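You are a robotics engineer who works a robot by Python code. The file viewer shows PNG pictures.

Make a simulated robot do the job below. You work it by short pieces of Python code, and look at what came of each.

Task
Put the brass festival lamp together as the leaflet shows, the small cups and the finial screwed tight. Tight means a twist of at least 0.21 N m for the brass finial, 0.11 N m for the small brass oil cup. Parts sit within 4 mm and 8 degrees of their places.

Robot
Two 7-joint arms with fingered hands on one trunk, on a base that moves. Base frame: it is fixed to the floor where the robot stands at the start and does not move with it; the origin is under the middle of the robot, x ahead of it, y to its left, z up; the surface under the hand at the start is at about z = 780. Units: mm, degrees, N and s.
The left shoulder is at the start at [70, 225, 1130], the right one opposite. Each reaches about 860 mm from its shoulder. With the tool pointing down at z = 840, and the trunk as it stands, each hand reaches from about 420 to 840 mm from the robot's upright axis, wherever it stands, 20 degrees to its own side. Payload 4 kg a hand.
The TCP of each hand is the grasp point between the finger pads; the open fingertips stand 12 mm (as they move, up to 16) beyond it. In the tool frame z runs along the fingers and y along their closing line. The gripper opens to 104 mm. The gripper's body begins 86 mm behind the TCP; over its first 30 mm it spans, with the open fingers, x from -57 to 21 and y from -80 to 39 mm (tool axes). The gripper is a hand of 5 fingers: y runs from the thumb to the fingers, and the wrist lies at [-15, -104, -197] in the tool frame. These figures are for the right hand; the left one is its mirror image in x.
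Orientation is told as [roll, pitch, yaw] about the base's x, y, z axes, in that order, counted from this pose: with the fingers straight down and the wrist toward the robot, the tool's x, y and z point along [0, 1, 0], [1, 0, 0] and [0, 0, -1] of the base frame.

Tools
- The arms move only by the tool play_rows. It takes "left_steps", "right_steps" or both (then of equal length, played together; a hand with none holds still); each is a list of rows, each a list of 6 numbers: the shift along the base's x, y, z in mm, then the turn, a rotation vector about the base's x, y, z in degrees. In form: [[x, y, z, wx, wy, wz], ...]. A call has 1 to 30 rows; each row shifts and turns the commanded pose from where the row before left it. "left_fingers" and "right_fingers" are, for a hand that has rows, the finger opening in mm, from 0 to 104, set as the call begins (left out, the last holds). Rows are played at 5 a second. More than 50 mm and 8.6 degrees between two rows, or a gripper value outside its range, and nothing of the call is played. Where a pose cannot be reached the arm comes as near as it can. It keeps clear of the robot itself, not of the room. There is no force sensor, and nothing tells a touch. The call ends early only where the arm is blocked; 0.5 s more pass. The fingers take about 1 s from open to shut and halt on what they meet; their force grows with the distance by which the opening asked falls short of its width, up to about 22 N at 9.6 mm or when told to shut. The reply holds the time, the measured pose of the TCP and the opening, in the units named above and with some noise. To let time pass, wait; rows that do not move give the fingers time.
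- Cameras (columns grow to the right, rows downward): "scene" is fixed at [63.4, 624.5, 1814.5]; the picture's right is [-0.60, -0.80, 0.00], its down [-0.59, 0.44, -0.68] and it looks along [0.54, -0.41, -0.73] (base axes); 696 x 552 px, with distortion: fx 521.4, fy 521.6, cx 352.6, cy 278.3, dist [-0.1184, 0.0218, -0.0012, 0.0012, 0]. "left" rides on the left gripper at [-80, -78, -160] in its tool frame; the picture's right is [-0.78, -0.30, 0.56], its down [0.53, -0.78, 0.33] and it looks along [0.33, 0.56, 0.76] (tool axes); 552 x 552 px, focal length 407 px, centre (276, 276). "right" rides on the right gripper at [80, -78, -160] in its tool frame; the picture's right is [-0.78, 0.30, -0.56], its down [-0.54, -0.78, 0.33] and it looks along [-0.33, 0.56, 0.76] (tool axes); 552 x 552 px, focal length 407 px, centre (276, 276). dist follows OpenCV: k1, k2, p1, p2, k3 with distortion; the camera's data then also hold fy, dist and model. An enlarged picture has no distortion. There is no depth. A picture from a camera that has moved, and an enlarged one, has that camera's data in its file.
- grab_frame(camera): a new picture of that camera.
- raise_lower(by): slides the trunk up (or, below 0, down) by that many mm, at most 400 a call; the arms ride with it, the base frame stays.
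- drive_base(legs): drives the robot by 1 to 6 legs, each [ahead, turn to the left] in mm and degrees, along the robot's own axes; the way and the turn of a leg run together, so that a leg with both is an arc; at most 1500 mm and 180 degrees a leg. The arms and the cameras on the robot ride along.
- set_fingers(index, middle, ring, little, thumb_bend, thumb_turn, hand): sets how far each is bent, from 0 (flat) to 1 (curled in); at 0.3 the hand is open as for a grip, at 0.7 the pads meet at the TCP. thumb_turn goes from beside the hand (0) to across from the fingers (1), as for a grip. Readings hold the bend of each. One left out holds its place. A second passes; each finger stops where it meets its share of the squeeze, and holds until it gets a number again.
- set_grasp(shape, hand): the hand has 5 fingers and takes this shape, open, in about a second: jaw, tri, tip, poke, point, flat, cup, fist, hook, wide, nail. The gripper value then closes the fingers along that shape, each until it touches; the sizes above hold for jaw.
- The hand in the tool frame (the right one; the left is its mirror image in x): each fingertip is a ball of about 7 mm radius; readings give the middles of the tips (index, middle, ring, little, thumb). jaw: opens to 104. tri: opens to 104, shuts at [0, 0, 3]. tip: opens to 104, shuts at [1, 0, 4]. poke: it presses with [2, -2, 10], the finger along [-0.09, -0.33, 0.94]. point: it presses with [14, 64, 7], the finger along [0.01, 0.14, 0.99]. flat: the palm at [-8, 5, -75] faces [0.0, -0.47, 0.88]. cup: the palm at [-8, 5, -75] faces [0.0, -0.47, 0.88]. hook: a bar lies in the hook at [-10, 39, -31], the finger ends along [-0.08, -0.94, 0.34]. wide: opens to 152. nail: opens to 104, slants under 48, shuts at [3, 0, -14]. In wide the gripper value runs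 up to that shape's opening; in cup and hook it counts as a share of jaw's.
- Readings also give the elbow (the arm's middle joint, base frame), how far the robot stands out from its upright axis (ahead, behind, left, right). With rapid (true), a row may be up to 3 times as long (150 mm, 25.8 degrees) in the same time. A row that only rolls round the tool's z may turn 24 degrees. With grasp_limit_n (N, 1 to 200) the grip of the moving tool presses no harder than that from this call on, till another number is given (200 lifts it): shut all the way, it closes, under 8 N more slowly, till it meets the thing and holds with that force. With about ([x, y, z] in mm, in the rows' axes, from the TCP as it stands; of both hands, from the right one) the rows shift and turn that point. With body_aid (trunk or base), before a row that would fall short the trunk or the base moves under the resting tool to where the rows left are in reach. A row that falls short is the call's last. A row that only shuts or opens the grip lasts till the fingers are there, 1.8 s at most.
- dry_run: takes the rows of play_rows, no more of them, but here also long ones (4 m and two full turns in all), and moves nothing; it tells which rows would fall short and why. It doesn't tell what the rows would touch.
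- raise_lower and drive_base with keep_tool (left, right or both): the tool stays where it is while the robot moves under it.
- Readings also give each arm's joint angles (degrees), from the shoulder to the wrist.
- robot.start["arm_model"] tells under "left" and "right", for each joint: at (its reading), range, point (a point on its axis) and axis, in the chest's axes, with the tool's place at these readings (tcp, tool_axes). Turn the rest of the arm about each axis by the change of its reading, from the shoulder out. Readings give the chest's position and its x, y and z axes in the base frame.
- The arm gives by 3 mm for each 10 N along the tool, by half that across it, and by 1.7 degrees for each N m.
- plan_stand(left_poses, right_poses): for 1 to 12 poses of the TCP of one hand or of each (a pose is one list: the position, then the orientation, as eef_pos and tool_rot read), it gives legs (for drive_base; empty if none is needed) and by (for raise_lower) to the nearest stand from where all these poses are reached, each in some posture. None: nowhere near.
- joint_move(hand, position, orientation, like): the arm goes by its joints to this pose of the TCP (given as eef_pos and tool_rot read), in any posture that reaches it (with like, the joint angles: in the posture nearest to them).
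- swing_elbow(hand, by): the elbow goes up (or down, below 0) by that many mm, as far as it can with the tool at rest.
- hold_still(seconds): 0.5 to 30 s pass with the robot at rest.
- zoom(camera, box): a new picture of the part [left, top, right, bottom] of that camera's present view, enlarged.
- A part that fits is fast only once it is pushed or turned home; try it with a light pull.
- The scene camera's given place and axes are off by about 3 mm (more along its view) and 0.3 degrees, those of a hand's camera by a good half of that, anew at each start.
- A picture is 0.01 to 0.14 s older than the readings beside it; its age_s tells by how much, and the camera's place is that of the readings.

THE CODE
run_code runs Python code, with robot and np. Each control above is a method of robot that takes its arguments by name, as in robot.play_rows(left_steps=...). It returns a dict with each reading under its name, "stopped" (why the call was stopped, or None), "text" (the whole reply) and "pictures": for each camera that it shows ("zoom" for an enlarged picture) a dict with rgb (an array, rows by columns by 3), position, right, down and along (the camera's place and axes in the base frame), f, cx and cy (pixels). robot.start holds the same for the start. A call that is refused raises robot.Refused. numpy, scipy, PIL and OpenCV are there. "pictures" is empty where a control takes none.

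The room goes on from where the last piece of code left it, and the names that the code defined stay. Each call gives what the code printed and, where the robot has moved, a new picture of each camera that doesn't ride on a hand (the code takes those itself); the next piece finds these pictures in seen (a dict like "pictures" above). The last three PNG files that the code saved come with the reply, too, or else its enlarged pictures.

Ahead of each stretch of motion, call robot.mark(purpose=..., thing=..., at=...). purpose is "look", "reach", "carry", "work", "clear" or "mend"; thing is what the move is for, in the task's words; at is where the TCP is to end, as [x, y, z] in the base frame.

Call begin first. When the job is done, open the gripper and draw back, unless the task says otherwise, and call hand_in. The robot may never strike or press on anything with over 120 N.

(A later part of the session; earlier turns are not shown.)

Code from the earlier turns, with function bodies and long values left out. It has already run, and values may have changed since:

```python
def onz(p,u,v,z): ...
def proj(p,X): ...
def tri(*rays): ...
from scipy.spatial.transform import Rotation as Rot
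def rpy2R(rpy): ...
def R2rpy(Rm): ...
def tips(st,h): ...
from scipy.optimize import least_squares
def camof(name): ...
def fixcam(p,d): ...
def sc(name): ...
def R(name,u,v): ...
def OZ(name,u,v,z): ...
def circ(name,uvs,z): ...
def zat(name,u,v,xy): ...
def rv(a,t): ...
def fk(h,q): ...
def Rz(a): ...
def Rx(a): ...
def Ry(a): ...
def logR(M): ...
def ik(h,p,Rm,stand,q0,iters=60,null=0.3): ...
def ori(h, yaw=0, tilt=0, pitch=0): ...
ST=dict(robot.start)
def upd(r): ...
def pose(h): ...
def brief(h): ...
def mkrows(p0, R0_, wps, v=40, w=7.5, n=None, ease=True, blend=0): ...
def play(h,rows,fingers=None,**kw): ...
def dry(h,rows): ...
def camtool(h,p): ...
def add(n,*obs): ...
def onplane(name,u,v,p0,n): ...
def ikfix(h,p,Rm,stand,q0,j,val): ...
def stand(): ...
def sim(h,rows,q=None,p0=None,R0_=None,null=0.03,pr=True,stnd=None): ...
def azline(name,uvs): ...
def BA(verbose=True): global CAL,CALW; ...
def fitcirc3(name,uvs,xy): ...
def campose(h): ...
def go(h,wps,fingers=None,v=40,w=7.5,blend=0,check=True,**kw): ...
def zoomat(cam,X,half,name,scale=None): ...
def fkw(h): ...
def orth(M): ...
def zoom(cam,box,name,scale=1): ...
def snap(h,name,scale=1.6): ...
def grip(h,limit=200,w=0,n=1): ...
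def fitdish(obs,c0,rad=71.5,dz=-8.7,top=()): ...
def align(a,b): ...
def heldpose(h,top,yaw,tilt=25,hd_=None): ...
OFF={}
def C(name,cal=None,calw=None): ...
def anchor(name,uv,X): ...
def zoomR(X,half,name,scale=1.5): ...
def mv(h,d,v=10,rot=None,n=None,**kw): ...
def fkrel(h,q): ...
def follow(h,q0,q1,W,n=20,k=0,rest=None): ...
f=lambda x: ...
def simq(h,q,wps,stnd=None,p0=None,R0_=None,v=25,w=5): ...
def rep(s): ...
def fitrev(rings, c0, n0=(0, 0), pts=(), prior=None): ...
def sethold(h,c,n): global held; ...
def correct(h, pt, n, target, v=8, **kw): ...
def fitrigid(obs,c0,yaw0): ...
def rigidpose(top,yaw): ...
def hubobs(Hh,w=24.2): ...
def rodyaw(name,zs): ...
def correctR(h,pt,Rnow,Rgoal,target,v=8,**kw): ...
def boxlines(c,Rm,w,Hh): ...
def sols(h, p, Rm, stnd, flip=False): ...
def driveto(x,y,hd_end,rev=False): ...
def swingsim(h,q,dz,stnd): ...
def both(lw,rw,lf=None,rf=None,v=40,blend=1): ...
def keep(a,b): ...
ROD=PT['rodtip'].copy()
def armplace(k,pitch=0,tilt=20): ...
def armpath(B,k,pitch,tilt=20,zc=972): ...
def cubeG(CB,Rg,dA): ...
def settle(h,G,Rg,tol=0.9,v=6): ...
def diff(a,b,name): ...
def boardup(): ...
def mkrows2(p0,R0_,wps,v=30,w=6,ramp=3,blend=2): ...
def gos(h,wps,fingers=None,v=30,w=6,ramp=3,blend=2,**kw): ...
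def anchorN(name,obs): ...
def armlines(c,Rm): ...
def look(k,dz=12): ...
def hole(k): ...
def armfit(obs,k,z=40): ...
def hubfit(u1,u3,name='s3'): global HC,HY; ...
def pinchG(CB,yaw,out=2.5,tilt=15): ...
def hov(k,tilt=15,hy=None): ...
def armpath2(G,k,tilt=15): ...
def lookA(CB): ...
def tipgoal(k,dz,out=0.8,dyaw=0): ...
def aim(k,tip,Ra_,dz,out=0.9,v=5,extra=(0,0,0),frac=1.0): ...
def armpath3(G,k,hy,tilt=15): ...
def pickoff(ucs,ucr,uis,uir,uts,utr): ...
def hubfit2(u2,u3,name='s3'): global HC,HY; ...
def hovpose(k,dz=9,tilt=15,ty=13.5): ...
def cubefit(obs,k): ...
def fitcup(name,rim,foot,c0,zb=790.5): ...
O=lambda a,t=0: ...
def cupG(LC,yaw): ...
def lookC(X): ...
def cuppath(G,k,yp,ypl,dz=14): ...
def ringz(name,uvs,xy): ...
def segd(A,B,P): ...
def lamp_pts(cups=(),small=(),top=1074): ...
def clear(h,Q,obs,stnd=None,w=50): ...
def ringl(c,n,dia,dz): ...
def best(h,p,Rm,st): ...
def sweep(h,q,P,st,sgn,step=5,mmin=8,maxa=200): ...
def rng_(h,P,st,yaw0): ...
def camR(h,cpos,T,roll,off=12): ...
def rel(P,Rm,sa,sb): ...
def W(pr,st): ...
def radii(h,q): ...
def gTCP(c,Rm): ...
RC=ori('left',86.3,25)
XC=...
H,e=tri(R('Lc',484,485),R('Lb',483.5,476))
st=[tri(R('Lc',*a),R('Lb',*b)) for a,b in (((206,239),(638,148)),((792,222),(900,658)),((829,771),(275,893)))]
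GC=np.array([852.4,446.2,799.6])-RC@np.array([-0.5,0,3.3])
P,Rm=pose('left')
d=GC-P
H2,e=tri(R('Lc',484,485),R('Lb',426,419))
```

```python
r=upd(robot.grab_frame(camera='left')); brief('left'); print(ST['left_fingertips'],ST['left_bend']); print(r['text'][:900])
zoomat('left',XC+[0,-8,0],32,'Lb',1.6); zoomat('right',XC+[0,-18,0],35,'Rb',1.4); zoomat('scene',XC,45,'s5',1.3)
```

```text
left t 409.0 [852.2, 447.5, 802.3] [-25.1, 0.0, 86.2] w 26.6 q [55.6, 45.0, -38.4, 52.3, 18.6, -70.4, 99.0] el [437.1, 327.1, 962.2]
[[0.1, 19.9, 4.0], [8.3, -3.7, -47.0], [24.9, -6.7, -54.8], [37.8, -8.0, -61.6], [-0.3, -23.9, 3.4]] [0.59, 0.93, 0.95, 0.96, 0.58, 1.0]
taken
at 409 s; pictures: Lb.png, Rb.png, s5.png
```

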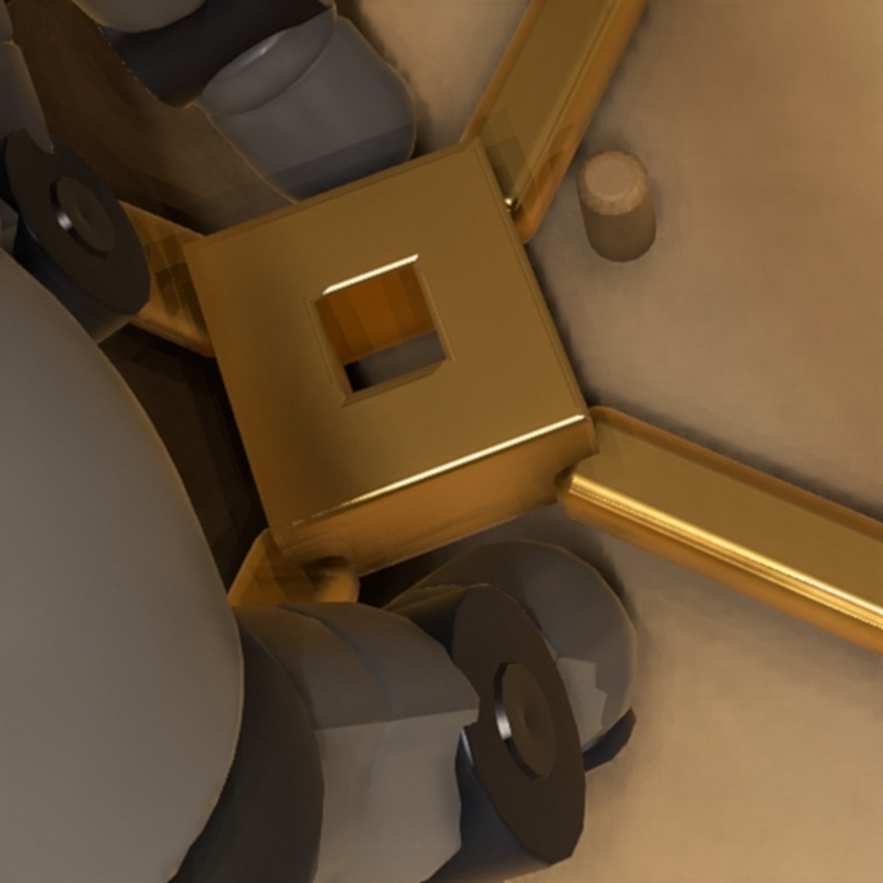

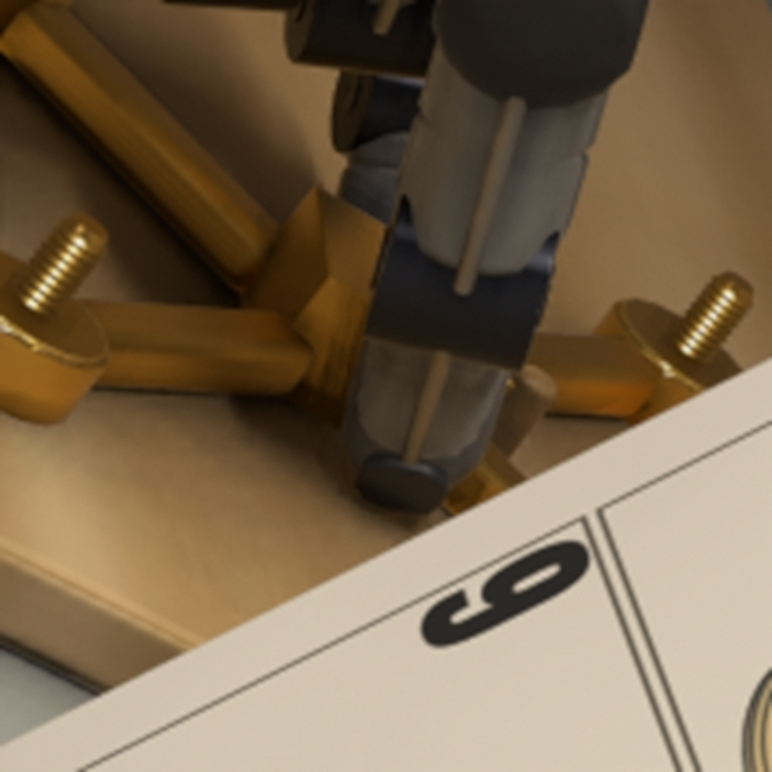

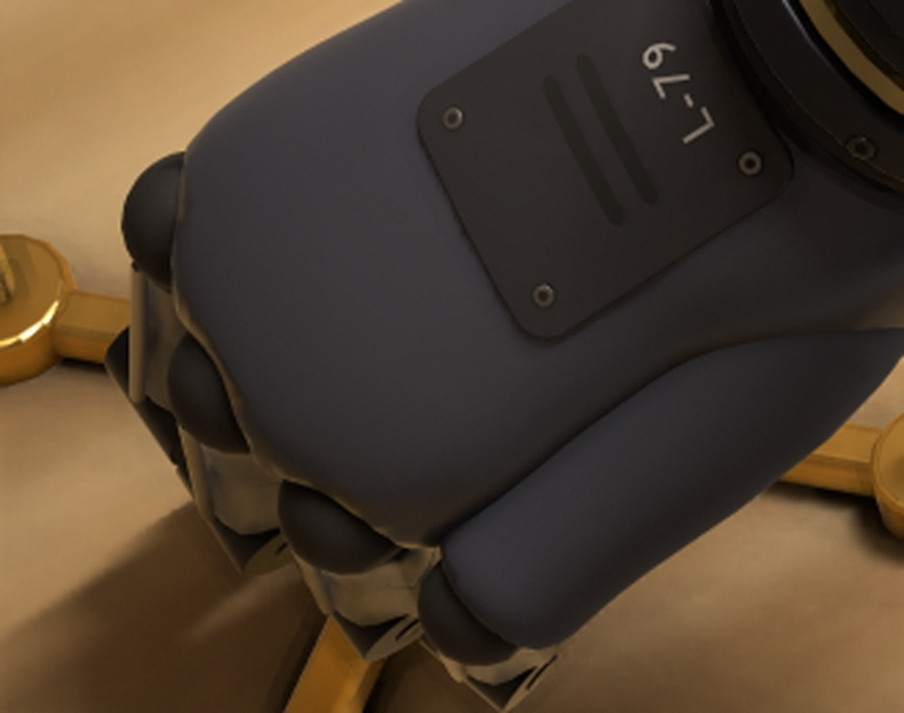

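```python
r=play('left',[[0,0,2.6,0,0,0],[0]*6,[0]*6],fingers=0,grasp_limit_n=20); brief('left'); print(ST['left_fingertips'],tips(ST,'left')[[0,4]])
zoomat('left',XC+[0,-8,0],32,'Lb',1.4); zoomat('right',XC+[0,-18,0],35,'Rb',1.4)
```

```text
left t 410.1 [852.3, 448.0, 802.5] [-25.1, 0.0, 86.4] w 15.4 q [55.7, 45.1, -38.4, 52.4, 18.6, -70.7, 99.0] el [437.1, 327.1, 962.2]
[[-0.2, 13.8, 4.9], [7.9, -3.8, -51.6], [24.9, -7.4, -60.2], [36.2, -7.3, -66.3], [-0.8, -19.3, 3.2]] [[855.42 461.63 798.15]
 [853.17 428.61 799.94]]
at 410 s; pictures: scene, Lb.png, Rb.png
```

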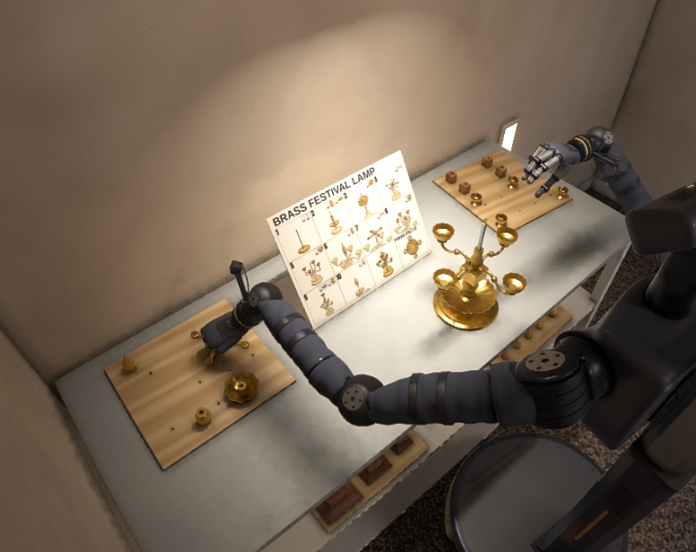

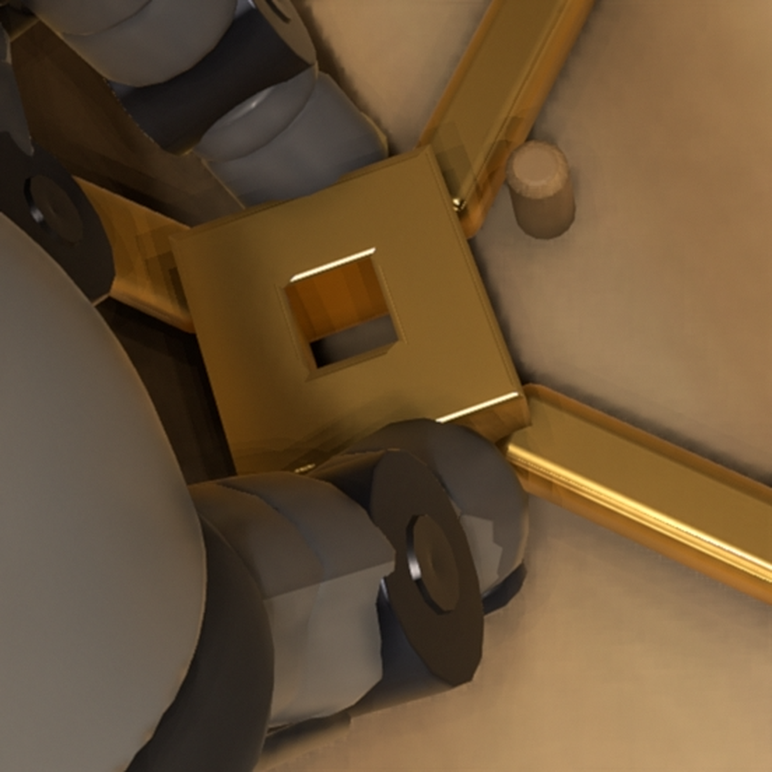

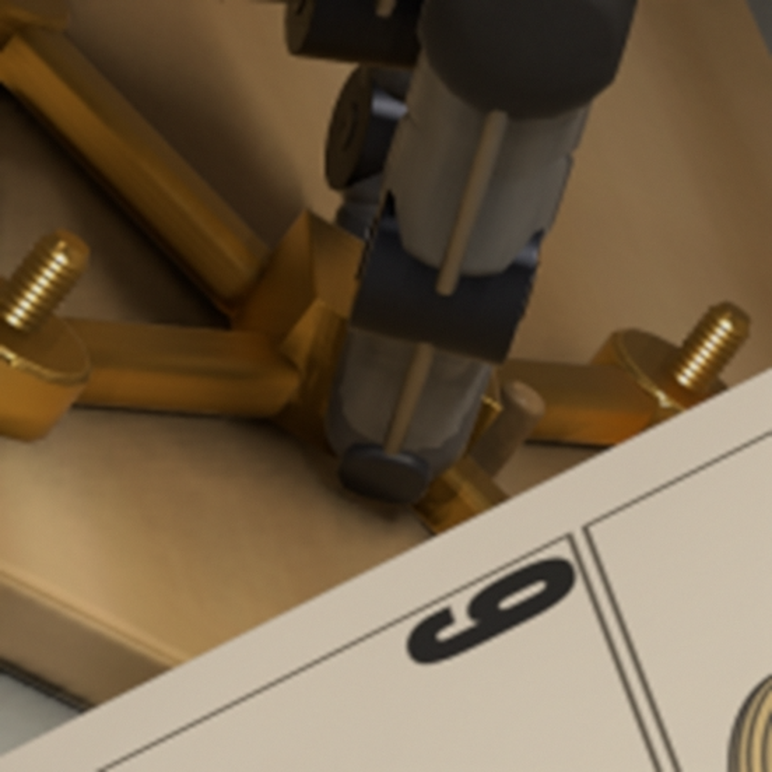

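```python
robot.mark(purpose='carry',thing='cross',at=[576.,-115.,992.])
r=play('left',[[0,0,4,0,0,0],[0,0,8,0,0,0],[0,0,14,0,0,0],[0,0,16,0,0,0],[0,0,8,0,0,0]]); brief('left')
P,Rm=pose('left'); OFF.pop('Rb',None)
zoomat('left',P,85,'Lb',1.8); zoomat('right',P,85,'Rb',1.5)
```

```text
left t 411.5 [850.3, 447.9, 853.6] [-24.8, 0.0, 86.3] w 14.3 q [59.0, 46.6, -36.9, 56.1, 19.3, -76.6, 95.9] el [439.0, 336.8, 978.3]
at 412 s; pictures: scene, Lb.png, Rb.png
```

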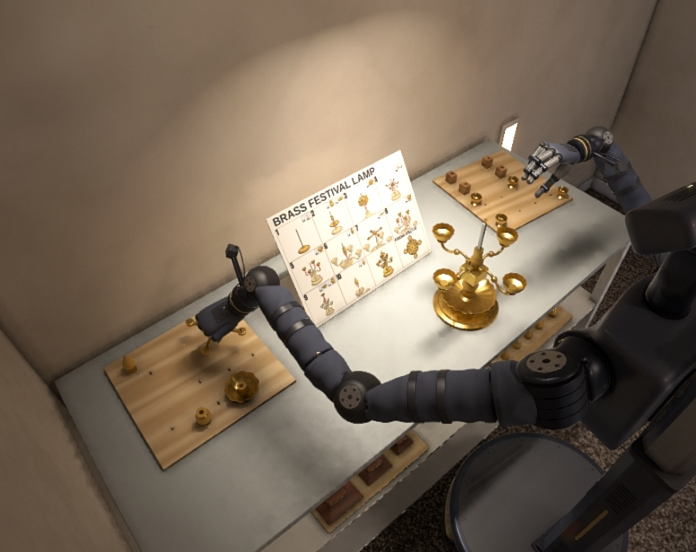

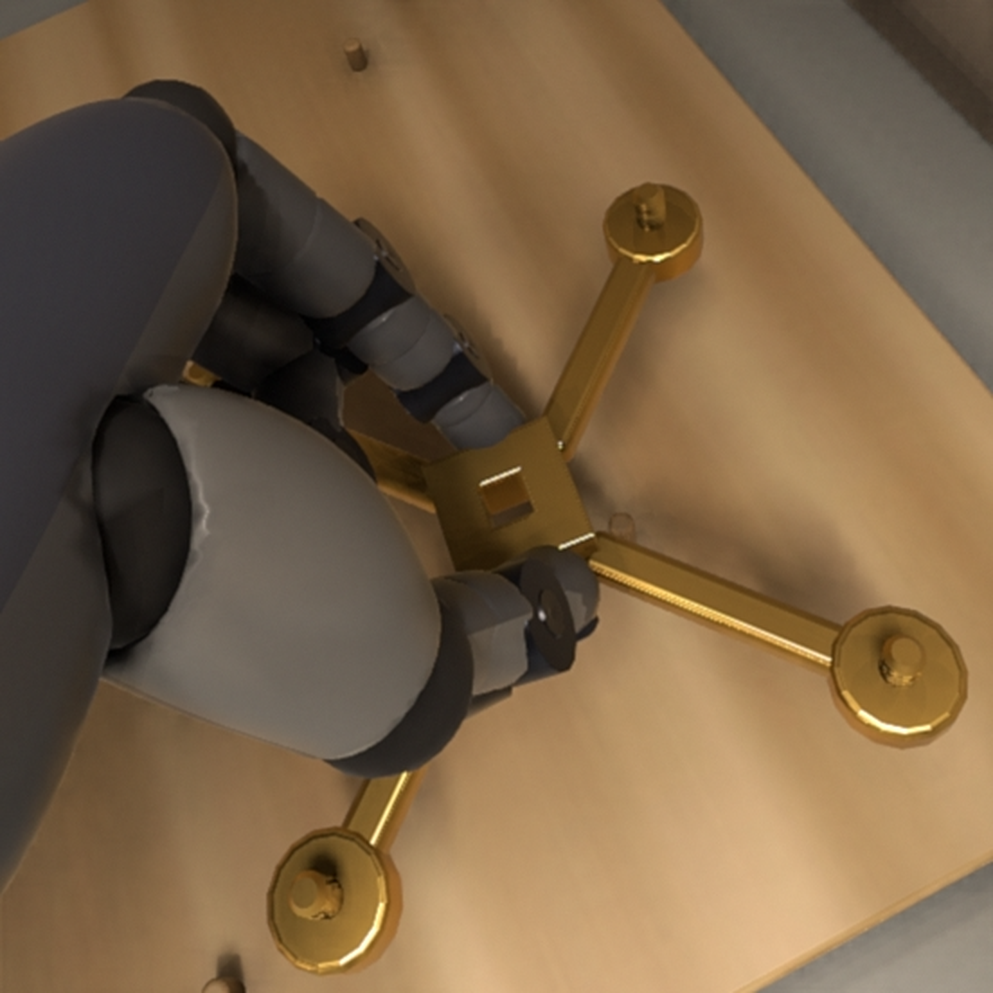

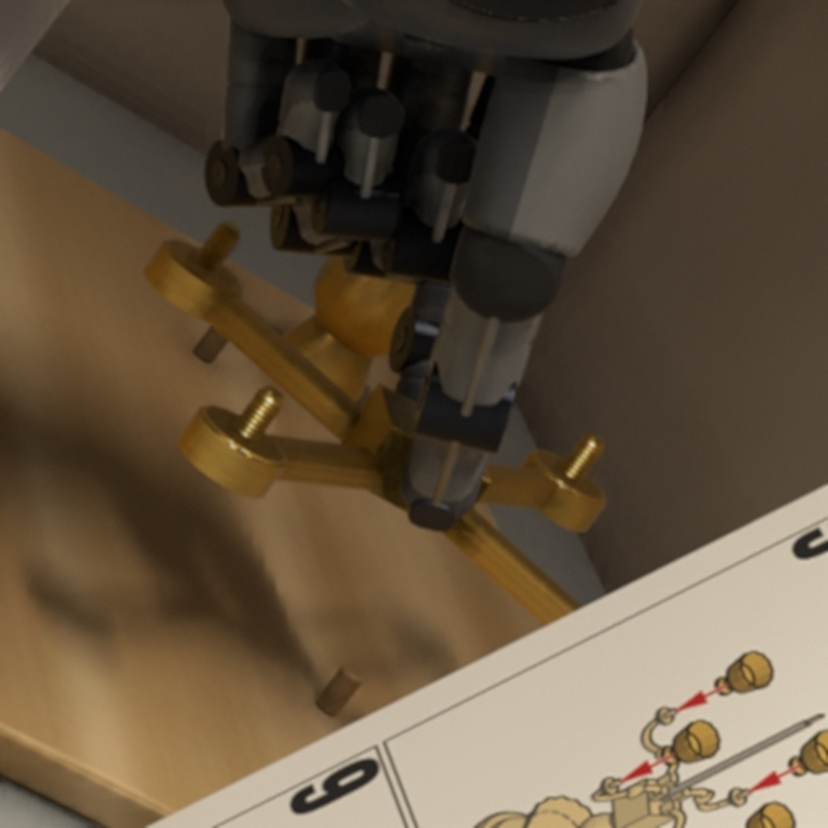

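```python
def fitX(obs,c0,yaw0,r=65.2,dz=2.9):
    # obs: (picture,key,uv); keys: 'h' hole top centre, 0..3 stud tops at 45+90k, ('d',k) disc top centres, ('c',k) hub top corners, 'b' bottom of hole
    def mp(k):
        if k=='h': return np.zeros(3)
        if k=='b': return np.array([0,0,-12.5])
        if isinstance(k,tuple):
            a=np.radians(45+90*k[1]); rr,z={'d':(r,-5.6),'c':(16.1,0),'e':(16.1,-12.5)}[k[0]]; return np.array([rr*np.cos(a),rr*np.sin(a),z])
        a=np.radians(45+90*k); return np.array([r*np.cos(a),r*np.sin(a),dz])
    def f(x):
        Rm=Rot.from_rotvec([x[3],x[4],0],degrees=True).as_matrix()@Rz(x[5]); o=[]
        for nm,k,uv in obs:
            X=x[:3]+Rm@mp(k); c_=C(nm); o+=list((proj(c_,X)*sc(nm)-uv)*np.linalg.norm(X-c_['position'])/c_['f']/sc(nm))
        return np.array(o)
    s=least_squares(f,np.r_[c0,0,0,yaw0]); x=s.x; print('c',x[:3],'tilt',x[3:5],'yaw',x[5].round(1),'res',s.fun.round(1))
    return x[:3],Rot.from_rotvec([x[3],x[4],0],degrees=True).as_matrix()@Rz(x[5])
c,RX=fitX([('Lb','h',(507,497)),('Lb',0,(651,196)),('Lb',3,(904,655)),('Lb',2,(307,890)),('Lb',('d',0),(652,224)),('Lb',('d',3),(900,671)),('Lb',('d',2),(327,898))],P,-3.7)
hX={'c':Rm.T@(c-P),'R':Rm.T@RX}; print(hX['c'])
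def poseX(cpos,yawX):
    Rm_=Rz(yawX)@hX['R'].T; return np.array(cpos)-Rm_@hX['c'],Rm_
for yx in (1.45-90,1.45-180):
    E,RE=poseX([575.5,-116,1074+12.5+9],yx); ye=R2rpy(RE)[2]
    w=[(P+[-20,-20,45],Rm),([735,310,1000],ori('left',86+(ye-86)*0.3,25)),([645,90,1115],ori('left',86+(ye-86)*0.72,25)),(E+[6,25,16],RE),(E,RE)]
    s=simq('left',ST['left_joint angles'],w+[(E-[0,0,100],RE)]); rows=mkrows2(P,Rm,w,34,7,3,2)
    print(yx,R2rpy(RE),rep(s),clear('left',s['Q'],lamp_pts(cups=[0,1,2,3],top=930),w=24),len(rows),dry('left',rows))
```

```text
c [851.44 445.15 853.64] tilt [-1.33 -0.4 ] yaw -2.9 res [ 0.   0.4 -0.1  0.2  0.3 -0.   0.1  0.2  0.2 -0.2 -0.2 -0.2 -0.3 -0.3]
[-1.21 -2.67  0.52]
-88.55 [-24.31  -1.3    0.69] q [  68.   26.  -49.  132.   49. -107.   91.] margins [ 88.  43.  98.  12. 100.  -3.  75.] err 0 minJ6 77 el_end [510. 227. 984.] ymax 399 zmin 983 {'thumb': (49, 33), 'mid': (50, 33), 'index': (56, 33), 'rest': (56, 33), 'palm2': (66, 33)} 25 every row is in reach
-178.55 [-24.31  -1.3  -89.31] q [  67.   18.  -40.   91.  101. -101.   -8.] margins [ 89.  38. 107.  43.  56.   7.  75.] err 0 minJ6 77 el_end [520. 187. 979.] ymax 419 zmin 979 {'thumb': (49, 43), 'mid': (50, 43), 'index': (56, 43), 'rest': (56, 43), 'palm2': (66, 43)} 31 every row is in reach
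at 412 s; pictures: scene
```

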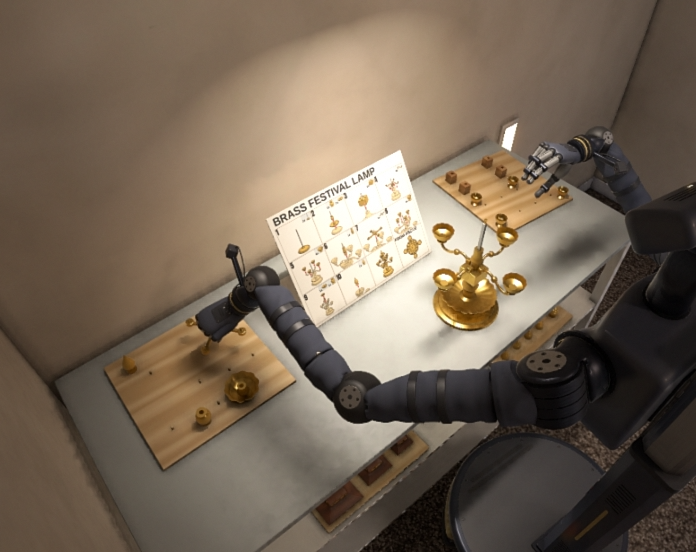

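```python
rows=mkrows2(P,Rm,w,36,7.6,3,2); print(len(rows))
robot.mark(purpose='carry',thing='cross',at=[float(x) for x in E])
gos('left',w,v=36,w=7.6)
X=ROD+[0,0,10]
for n_ in('s5','Lb','Rb'): OFF.pop(n_,None)
zoomat('scene',X,85,'s5',1.4); zoomat('left',X,85,'Lb',1.8); zoomat('right',X,85,'Rb',1.7)
```

```text
29
left t 417.8 [576.9, -119.2, 1096.2] [-24.2, -1.6, -88.9] w 14.2 q [83.1, 18.4, -44.5, 83.5, 111.6, -100.3, -3.3] el [536.3, 185.2, 1062.7]
at 418 s; pictures: scene, s5.png, Lb.png, Rb.png
```

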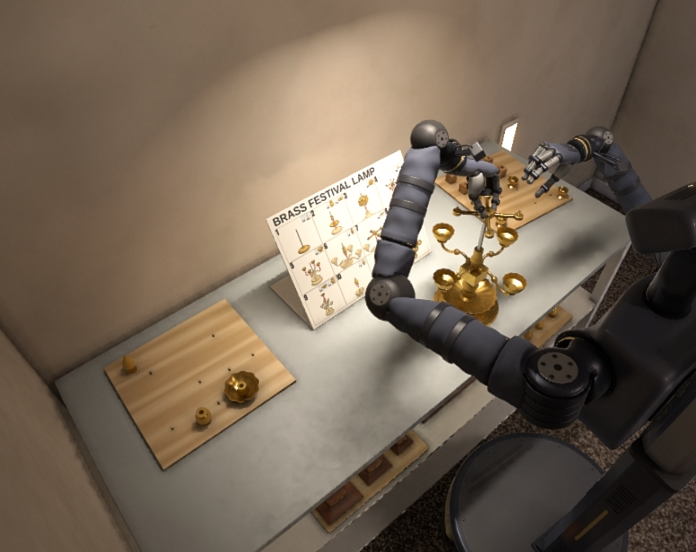

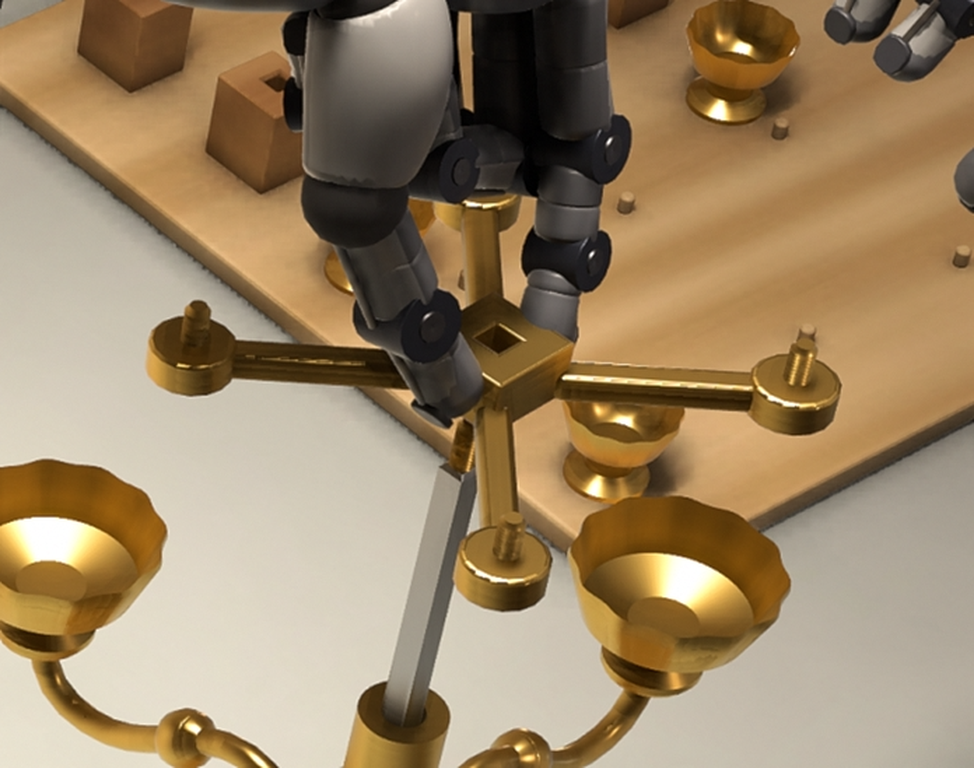

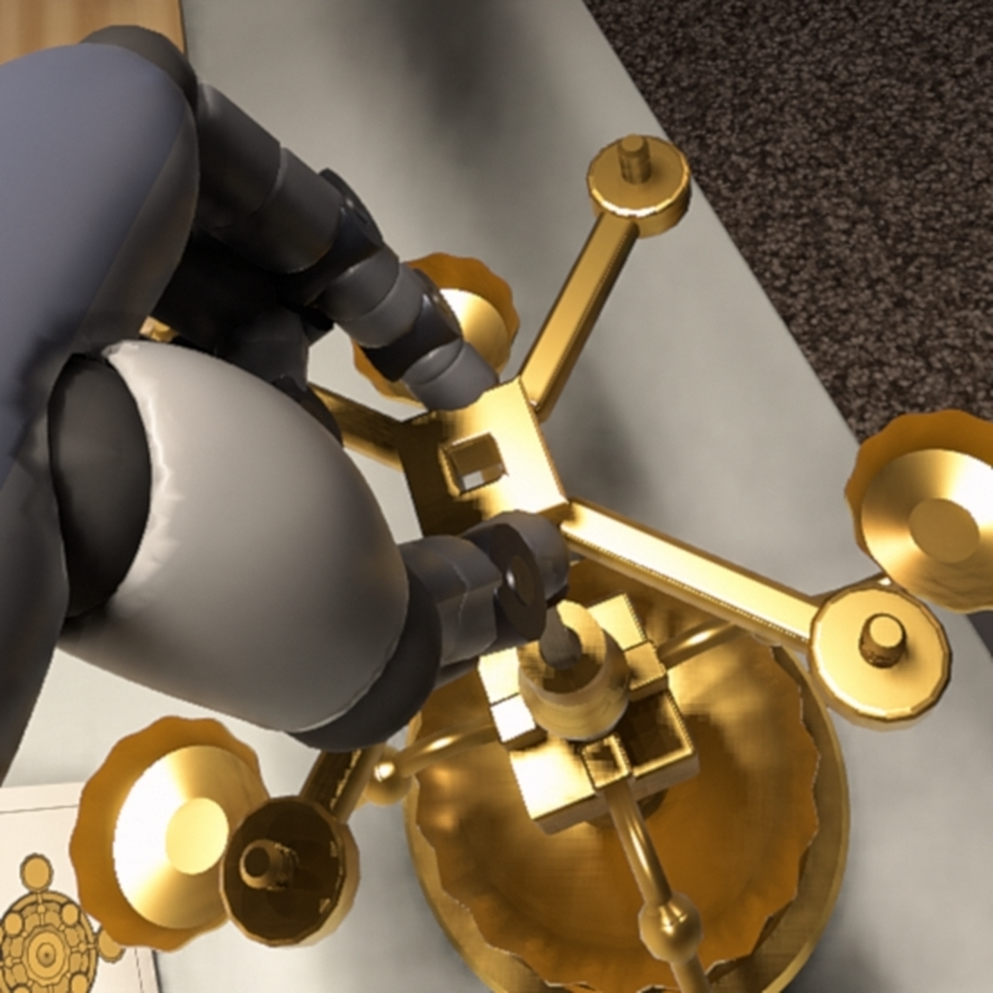

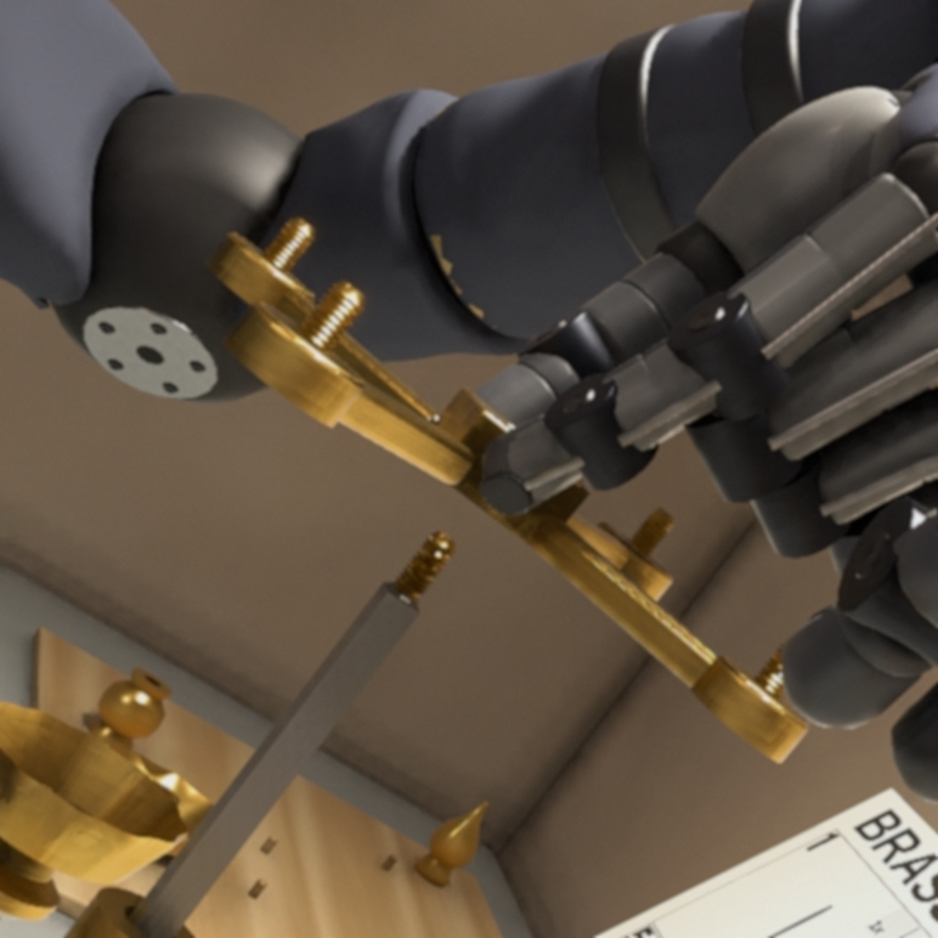

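```python
OFF['s5']=np.array([-0.2,-0.3,0.2]); anchorN('Rb',[((442,538),ROD)])
obsS=[('s5','h',(499,339)),('s5',0,(197,306)),('s5',1,(510,519)),('s5',2,(805,343)),('s5',('d',0),(191,343)),('s5',('d',1),(504,556)),('s5',('d',2),(797,381))]
obsR=[('Rb',1,(305,225)),('Rb',2,(352,291)),('Rb',0,(664,516))]
obsL=[('Lb','h',(477,464)),('Lb',2,(634,144)),('Lb',1,(886,631)),('Lb',0,(260,860)),('Lb',('d',2),(638,176)),('Lb',('d',1),(880,652)),('Lb',('d',0),(286,870))]
c,RX=fitX(obsS+obsR,ROD+[0,0,22],1.5); cl,RXl=fitX(obsL,ROD+[0,0,22],1.5)
print('sleeve top in Lb',OZ('Lb',563,649,982.5),'bottom hole',c+RX@[0,0,-12.5])
```

```text
Rb off [-0.4  0.5  2.7] spread 0.0
c [ 575.19 -116.7  1097.97] tilt [-0.5  2.1] yaw 0.1 res [-0.6 -0.2  0.6  0.8  0.   0.1 -0.9  0.7  1.  -0.8 -0.  -1.4 -0.8 -1.1 -0.4  0.6 -0.9 -0.5 -0.8 -0.2]
c [ 576.74 -116.47 1094.7 ] tilt [0.83 3.25] yaw -0.0 res [-0.1 -0.   0.   0.6 -0.2  0.3  0.3  0.5  0.2 -0.4  0.2 -0.6 -0.4 -0.3]
sleeve top in Lb [ 575.76 -113.43  982.5 ] bottom hole [ 574.73 -116.8  1085.48]
at 418 s; pictures: none, as the robot has not moved
```

```python
for r_,dz_ in ((66,2.9),(66,2.0),(66.3,2.5)):
    c,RX=fitX(obsS+obsR,ROD+[0,0,22],1.5,r=r_,dz=dz_); cl,RXl=fitX(obsL,ROD+[0,0,22],1.5,r=r_,dz=dz_)
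for k,a,b in ((0,(197,306),(664,516)),(1,(510,519),(305,225)),(2,(805,343),(352,291))): print(k,tri(R('s5',*a),R('Rb',*b)))
```

```text
c [ 575.47 -116.91 1097.78] tilt [-0.2   2.23] yaw 0.2 res [-0.7 -0.3 -0.3  0.7  0.2  0.3 -0.2  0.7  0.1 -0.9  0.1 -1.2 -0.1 -1.1 -0.6  0.1 -1.1 -0.3 -0.4  0.2]
c [ 576.83 -117.42 1092.52] tilt [0.86 3.29] yaw -0.0 res [-0.1 -0.   0.   0.6 -0.2  0.3  0.3  0.5  0.2 -0.5  0.2 -0.6 -0.4 -0.3]
c [ 575.37 -116.65 1098.47] tilt [-0.13  2.32] yaw 0.2 res [-0.7 -0.7 -0.4  1.   0.1  0.5 -0.3  1.   0.1 -1.3  0.1 -1.7 -0.  -1.5 -0.8  0.1 -1.4 -0.2 -0.7  0.3]
c [ 576.91 -117.4  1092.86] tilt [1.21 3.89] yaw -0.1 res [-0.2 -0.1  0.1  0.9 -0.3  0.4  0.4  0.6  0.3 -0.7  0.3 -0.8 -0.6 -0.3]
c [ 575.53 -116.87 1098.02] tilt [-0.06  2.32] yaw 0.3 res [-0.8 -0.5 -0.7  0.8  0.2  0.4  0.   0.8 -0.2 -1.1  0.2 -1.3  0.2 -1.3 -0.8 -0.1 -1.3 -0.1 -0.4  0.4]
c [ 576.9  -117.77 1091.86] tilt [1.03 3.58] yaw -0.1 res [-0.1 -0.   0.   0.8 -0.3  0.4  0.4  0.5  0.3 -0.6  0.2 -0.7 -0.5 -0.3]
0 (array([ 622.14,  -70.46, 1099.18]), [0.07, 0.07])
1 (array([ 529.04,  -70.27, 1102.7 ]), [0.13, 0.13])
2 (array([ 529.77, -164.45, 1102.97]), [0.25, 0.25])
at 418 s; pictures: none, as the robot has not moved
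```

```python
RX=Ry(2.3)@Rz(0.2); b=np.array([575.3,-117.3,1085.5])
correctR('left',b,RX,Rz(1.45),ROD+[0,0.2,3],v=4)
for n_ in('Lb','Rb'): OFF.pop(n_,None)
zoomat('scene',X,85,'s5',1.4); zoomat('left',X,45,'Lb',1.6); zoomat('right',X,85,'Rb',1.7)
```

```text
left t 419.1 [577.2, -117.9, 1085.6] [-22.3, -1.4, -87.8] w 14.2 q [82.1, 19.8, -44.6, 86.3, 109.8, -99.1, -3.1] el [535.0, 192.4, 1060.2]
at 419 s; pictures: scene, s5.png, Lb.png, Rb.png
```

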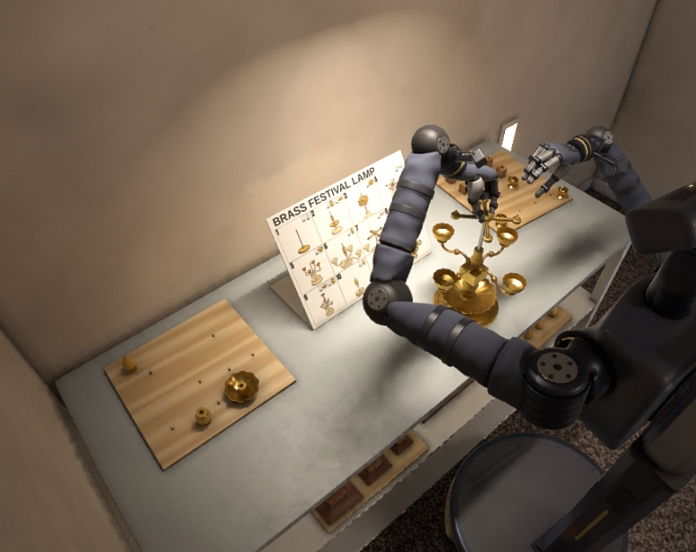

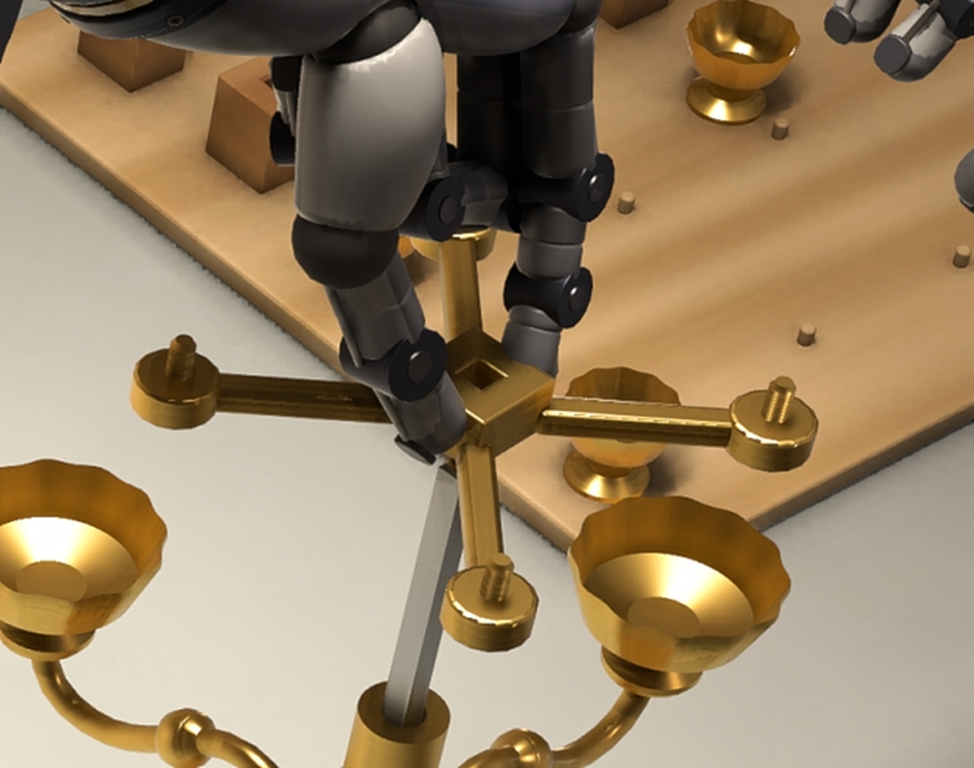

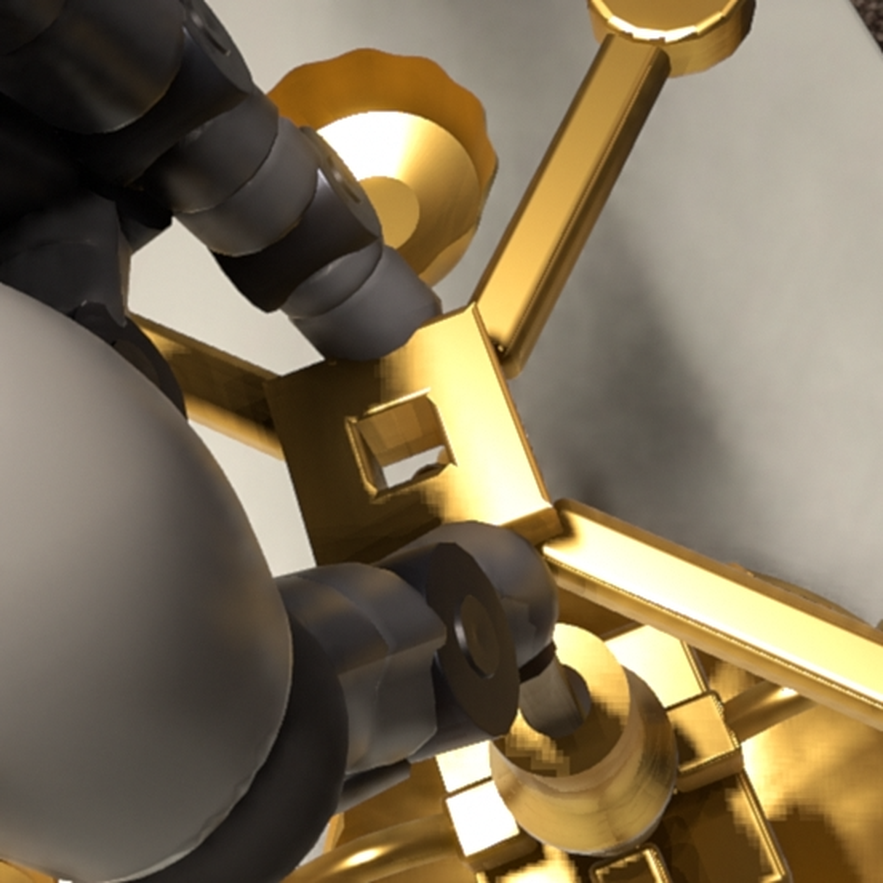

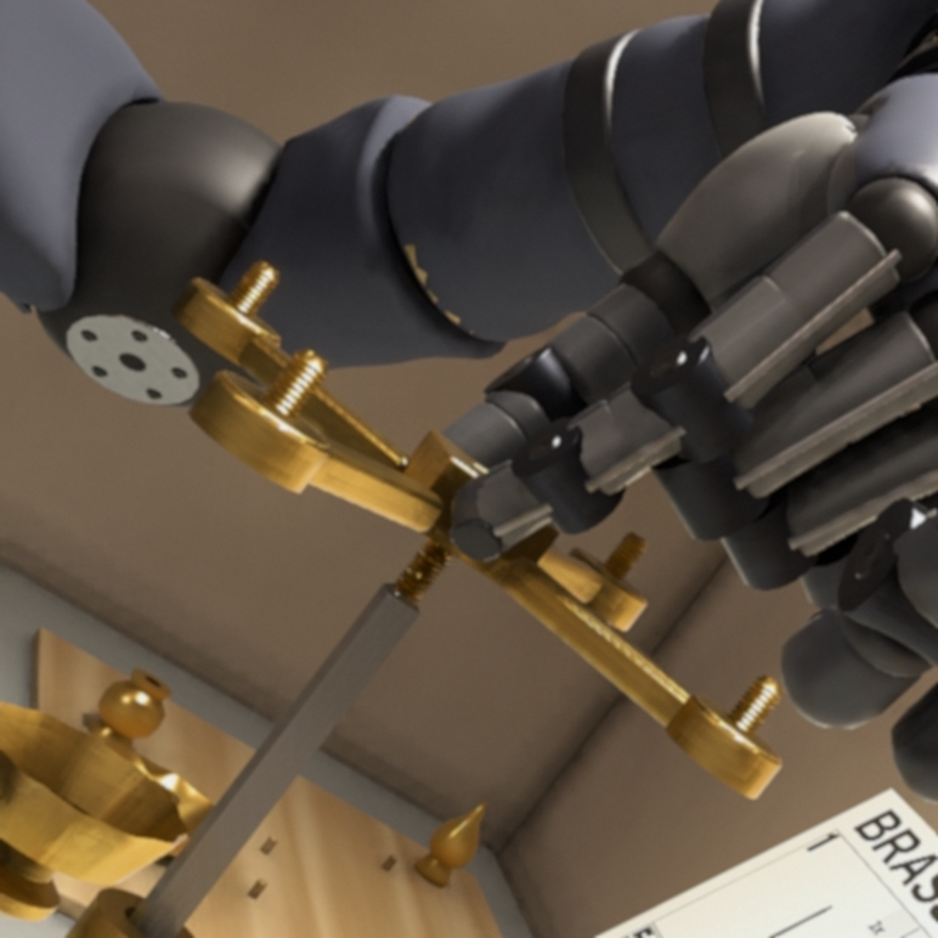

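```python
OFF['Rb']=np.array([-0.4,0.5,2.7])
def studs(pairs):
    Pk={}
    for k,a,b in pairs:
        X_,e=tri(R('s5',*a),R('Rb',*b)); Pk[k]=X_; print(k,X_,e)
    cen=(Pk[0]+Pk[2])/2; n=np.cross(Pk[1]-cen,Pk[2]-Pk[0]); n/=np.linalg.norm(n)*np.sign(n[2])
    ya=np.degrees(np.arctan2(*(Pk[0]-Pk[2])[1::-1]))-45; print('centre',cen,'normal',n.round(3),'yaw',ya.round(1)); return cen,n,ya
cen,n,ya=studs(((0,(183,341),(637,540)),(1,(501,562),(268,269)),(2,(783,383),(313,358))))
print('hole',OZ('s5',480,375,cen[2]-3))
```

```text
0 [ 621.57  -67.06 1091.36] [0.08, 0.08]
1 [ 528.25  -69.55 1091.59] [0.34, 0.34]
2 [ 531.17 -162.78 1091.45] [0.29, 0.29]
centre [ 576.37 -114.92 1091.4 ] normal [ 0. -0.  1.] yaw 1.6
hole [ 575.36 -114.26 1088.4 ]
at 419 s; pictures: none, as the robot has not moved
```

```python
robot.mark(purpose='carry',thing='cross',at=[577.,-118.,992.])
r=play('left',[[-0.3,-0.3,-2,0,0,0],[0,0,-3,0,0,0],[0,0,-4,0,0,0],[0,0,-4,0,0,0]]); brief('left')
zoomat('scene',X,85,'s5',1.4); zoomat('left',ROD,30,'Lb',1.4); zoomat('right',X,85,'Rb',1.7)
```

```text
left t 420.3 [577.8, -118.1, 1073.8] [-22.3, -1.5, -87.7] w 14.2 q [80.5, 20.2, -44.9, 87.6, 109.2, -98.3, -3.5] el [532.5, 194.6, 1050.3]
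at 420 s; pictures: scene, s5.png, Lb.png, Rb.png
```

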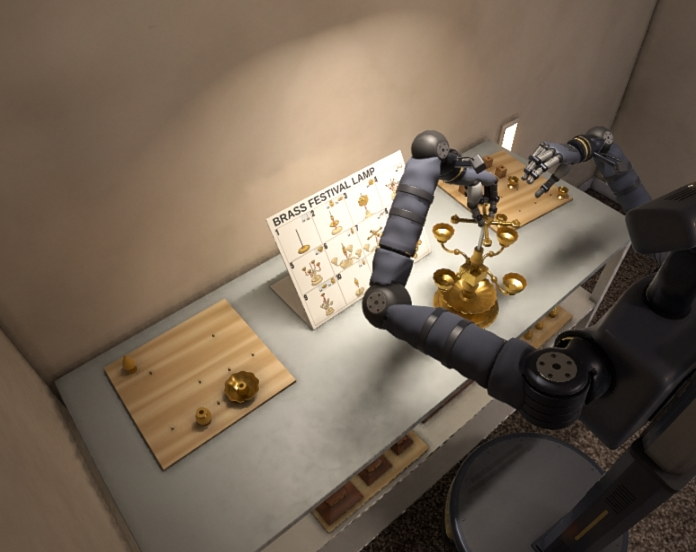

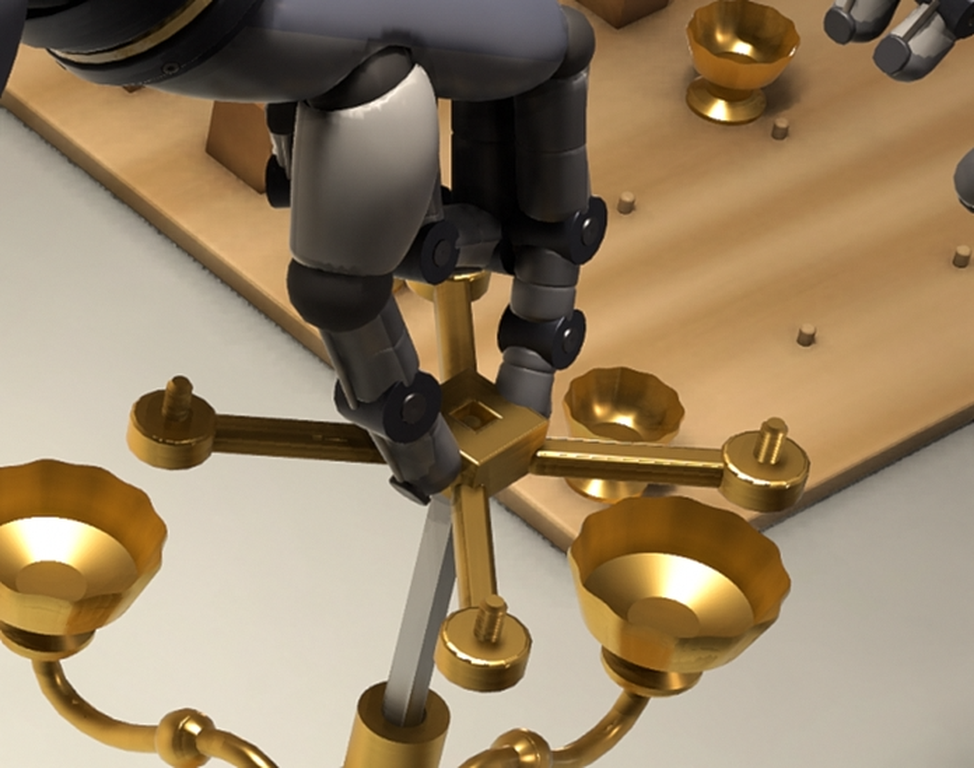

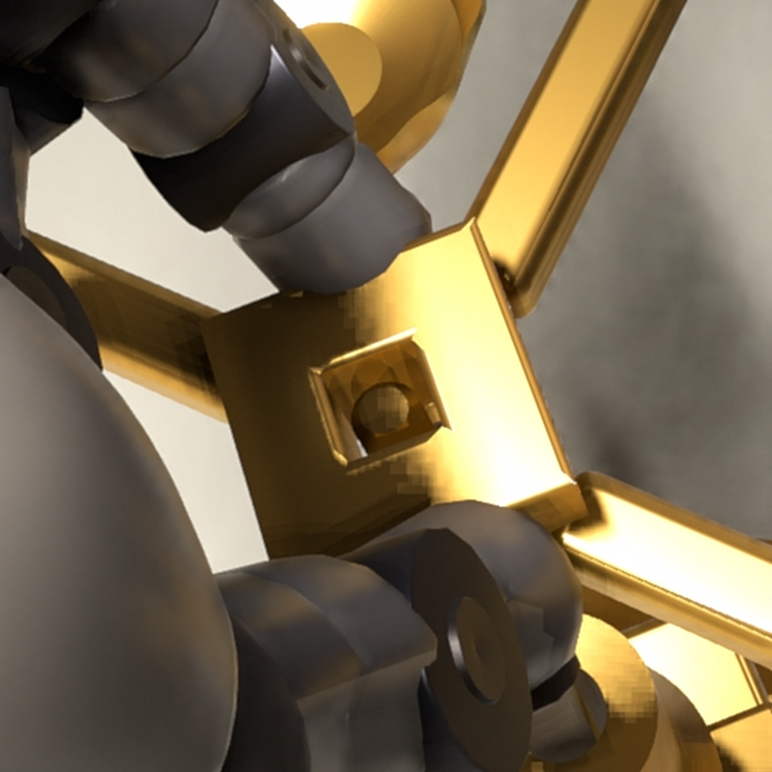

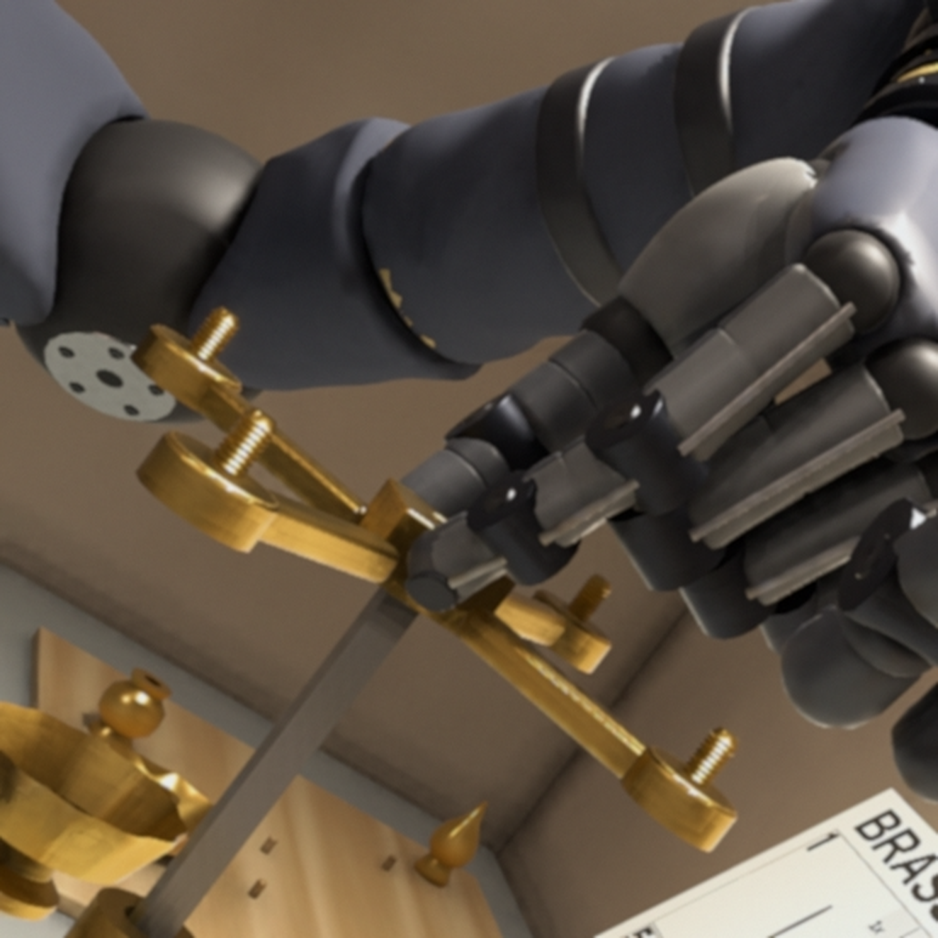

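```python
r=play('left',[[0,0,-2.5,0,0,0]]*4); brief('left')
zoomat('scene',X,85,'s5',1.4); zoomat('left',ROD-[0,0,8],30,'Lb',1.4); zoomat('right',X,85,'Rb',1.7)
```

```text
left t 421.3 [578.2, -118.7, 1063.5] [-22.3, -1.4, -87.8] w 14.2 q [79.3, 20.6, -45.1, 88.3, 108.5, -97.8, -4.1] el [530.3, 197.1, 1042.9]
at 421 s; pictures: scene, s5.png, Lb.png, Rb.png
```

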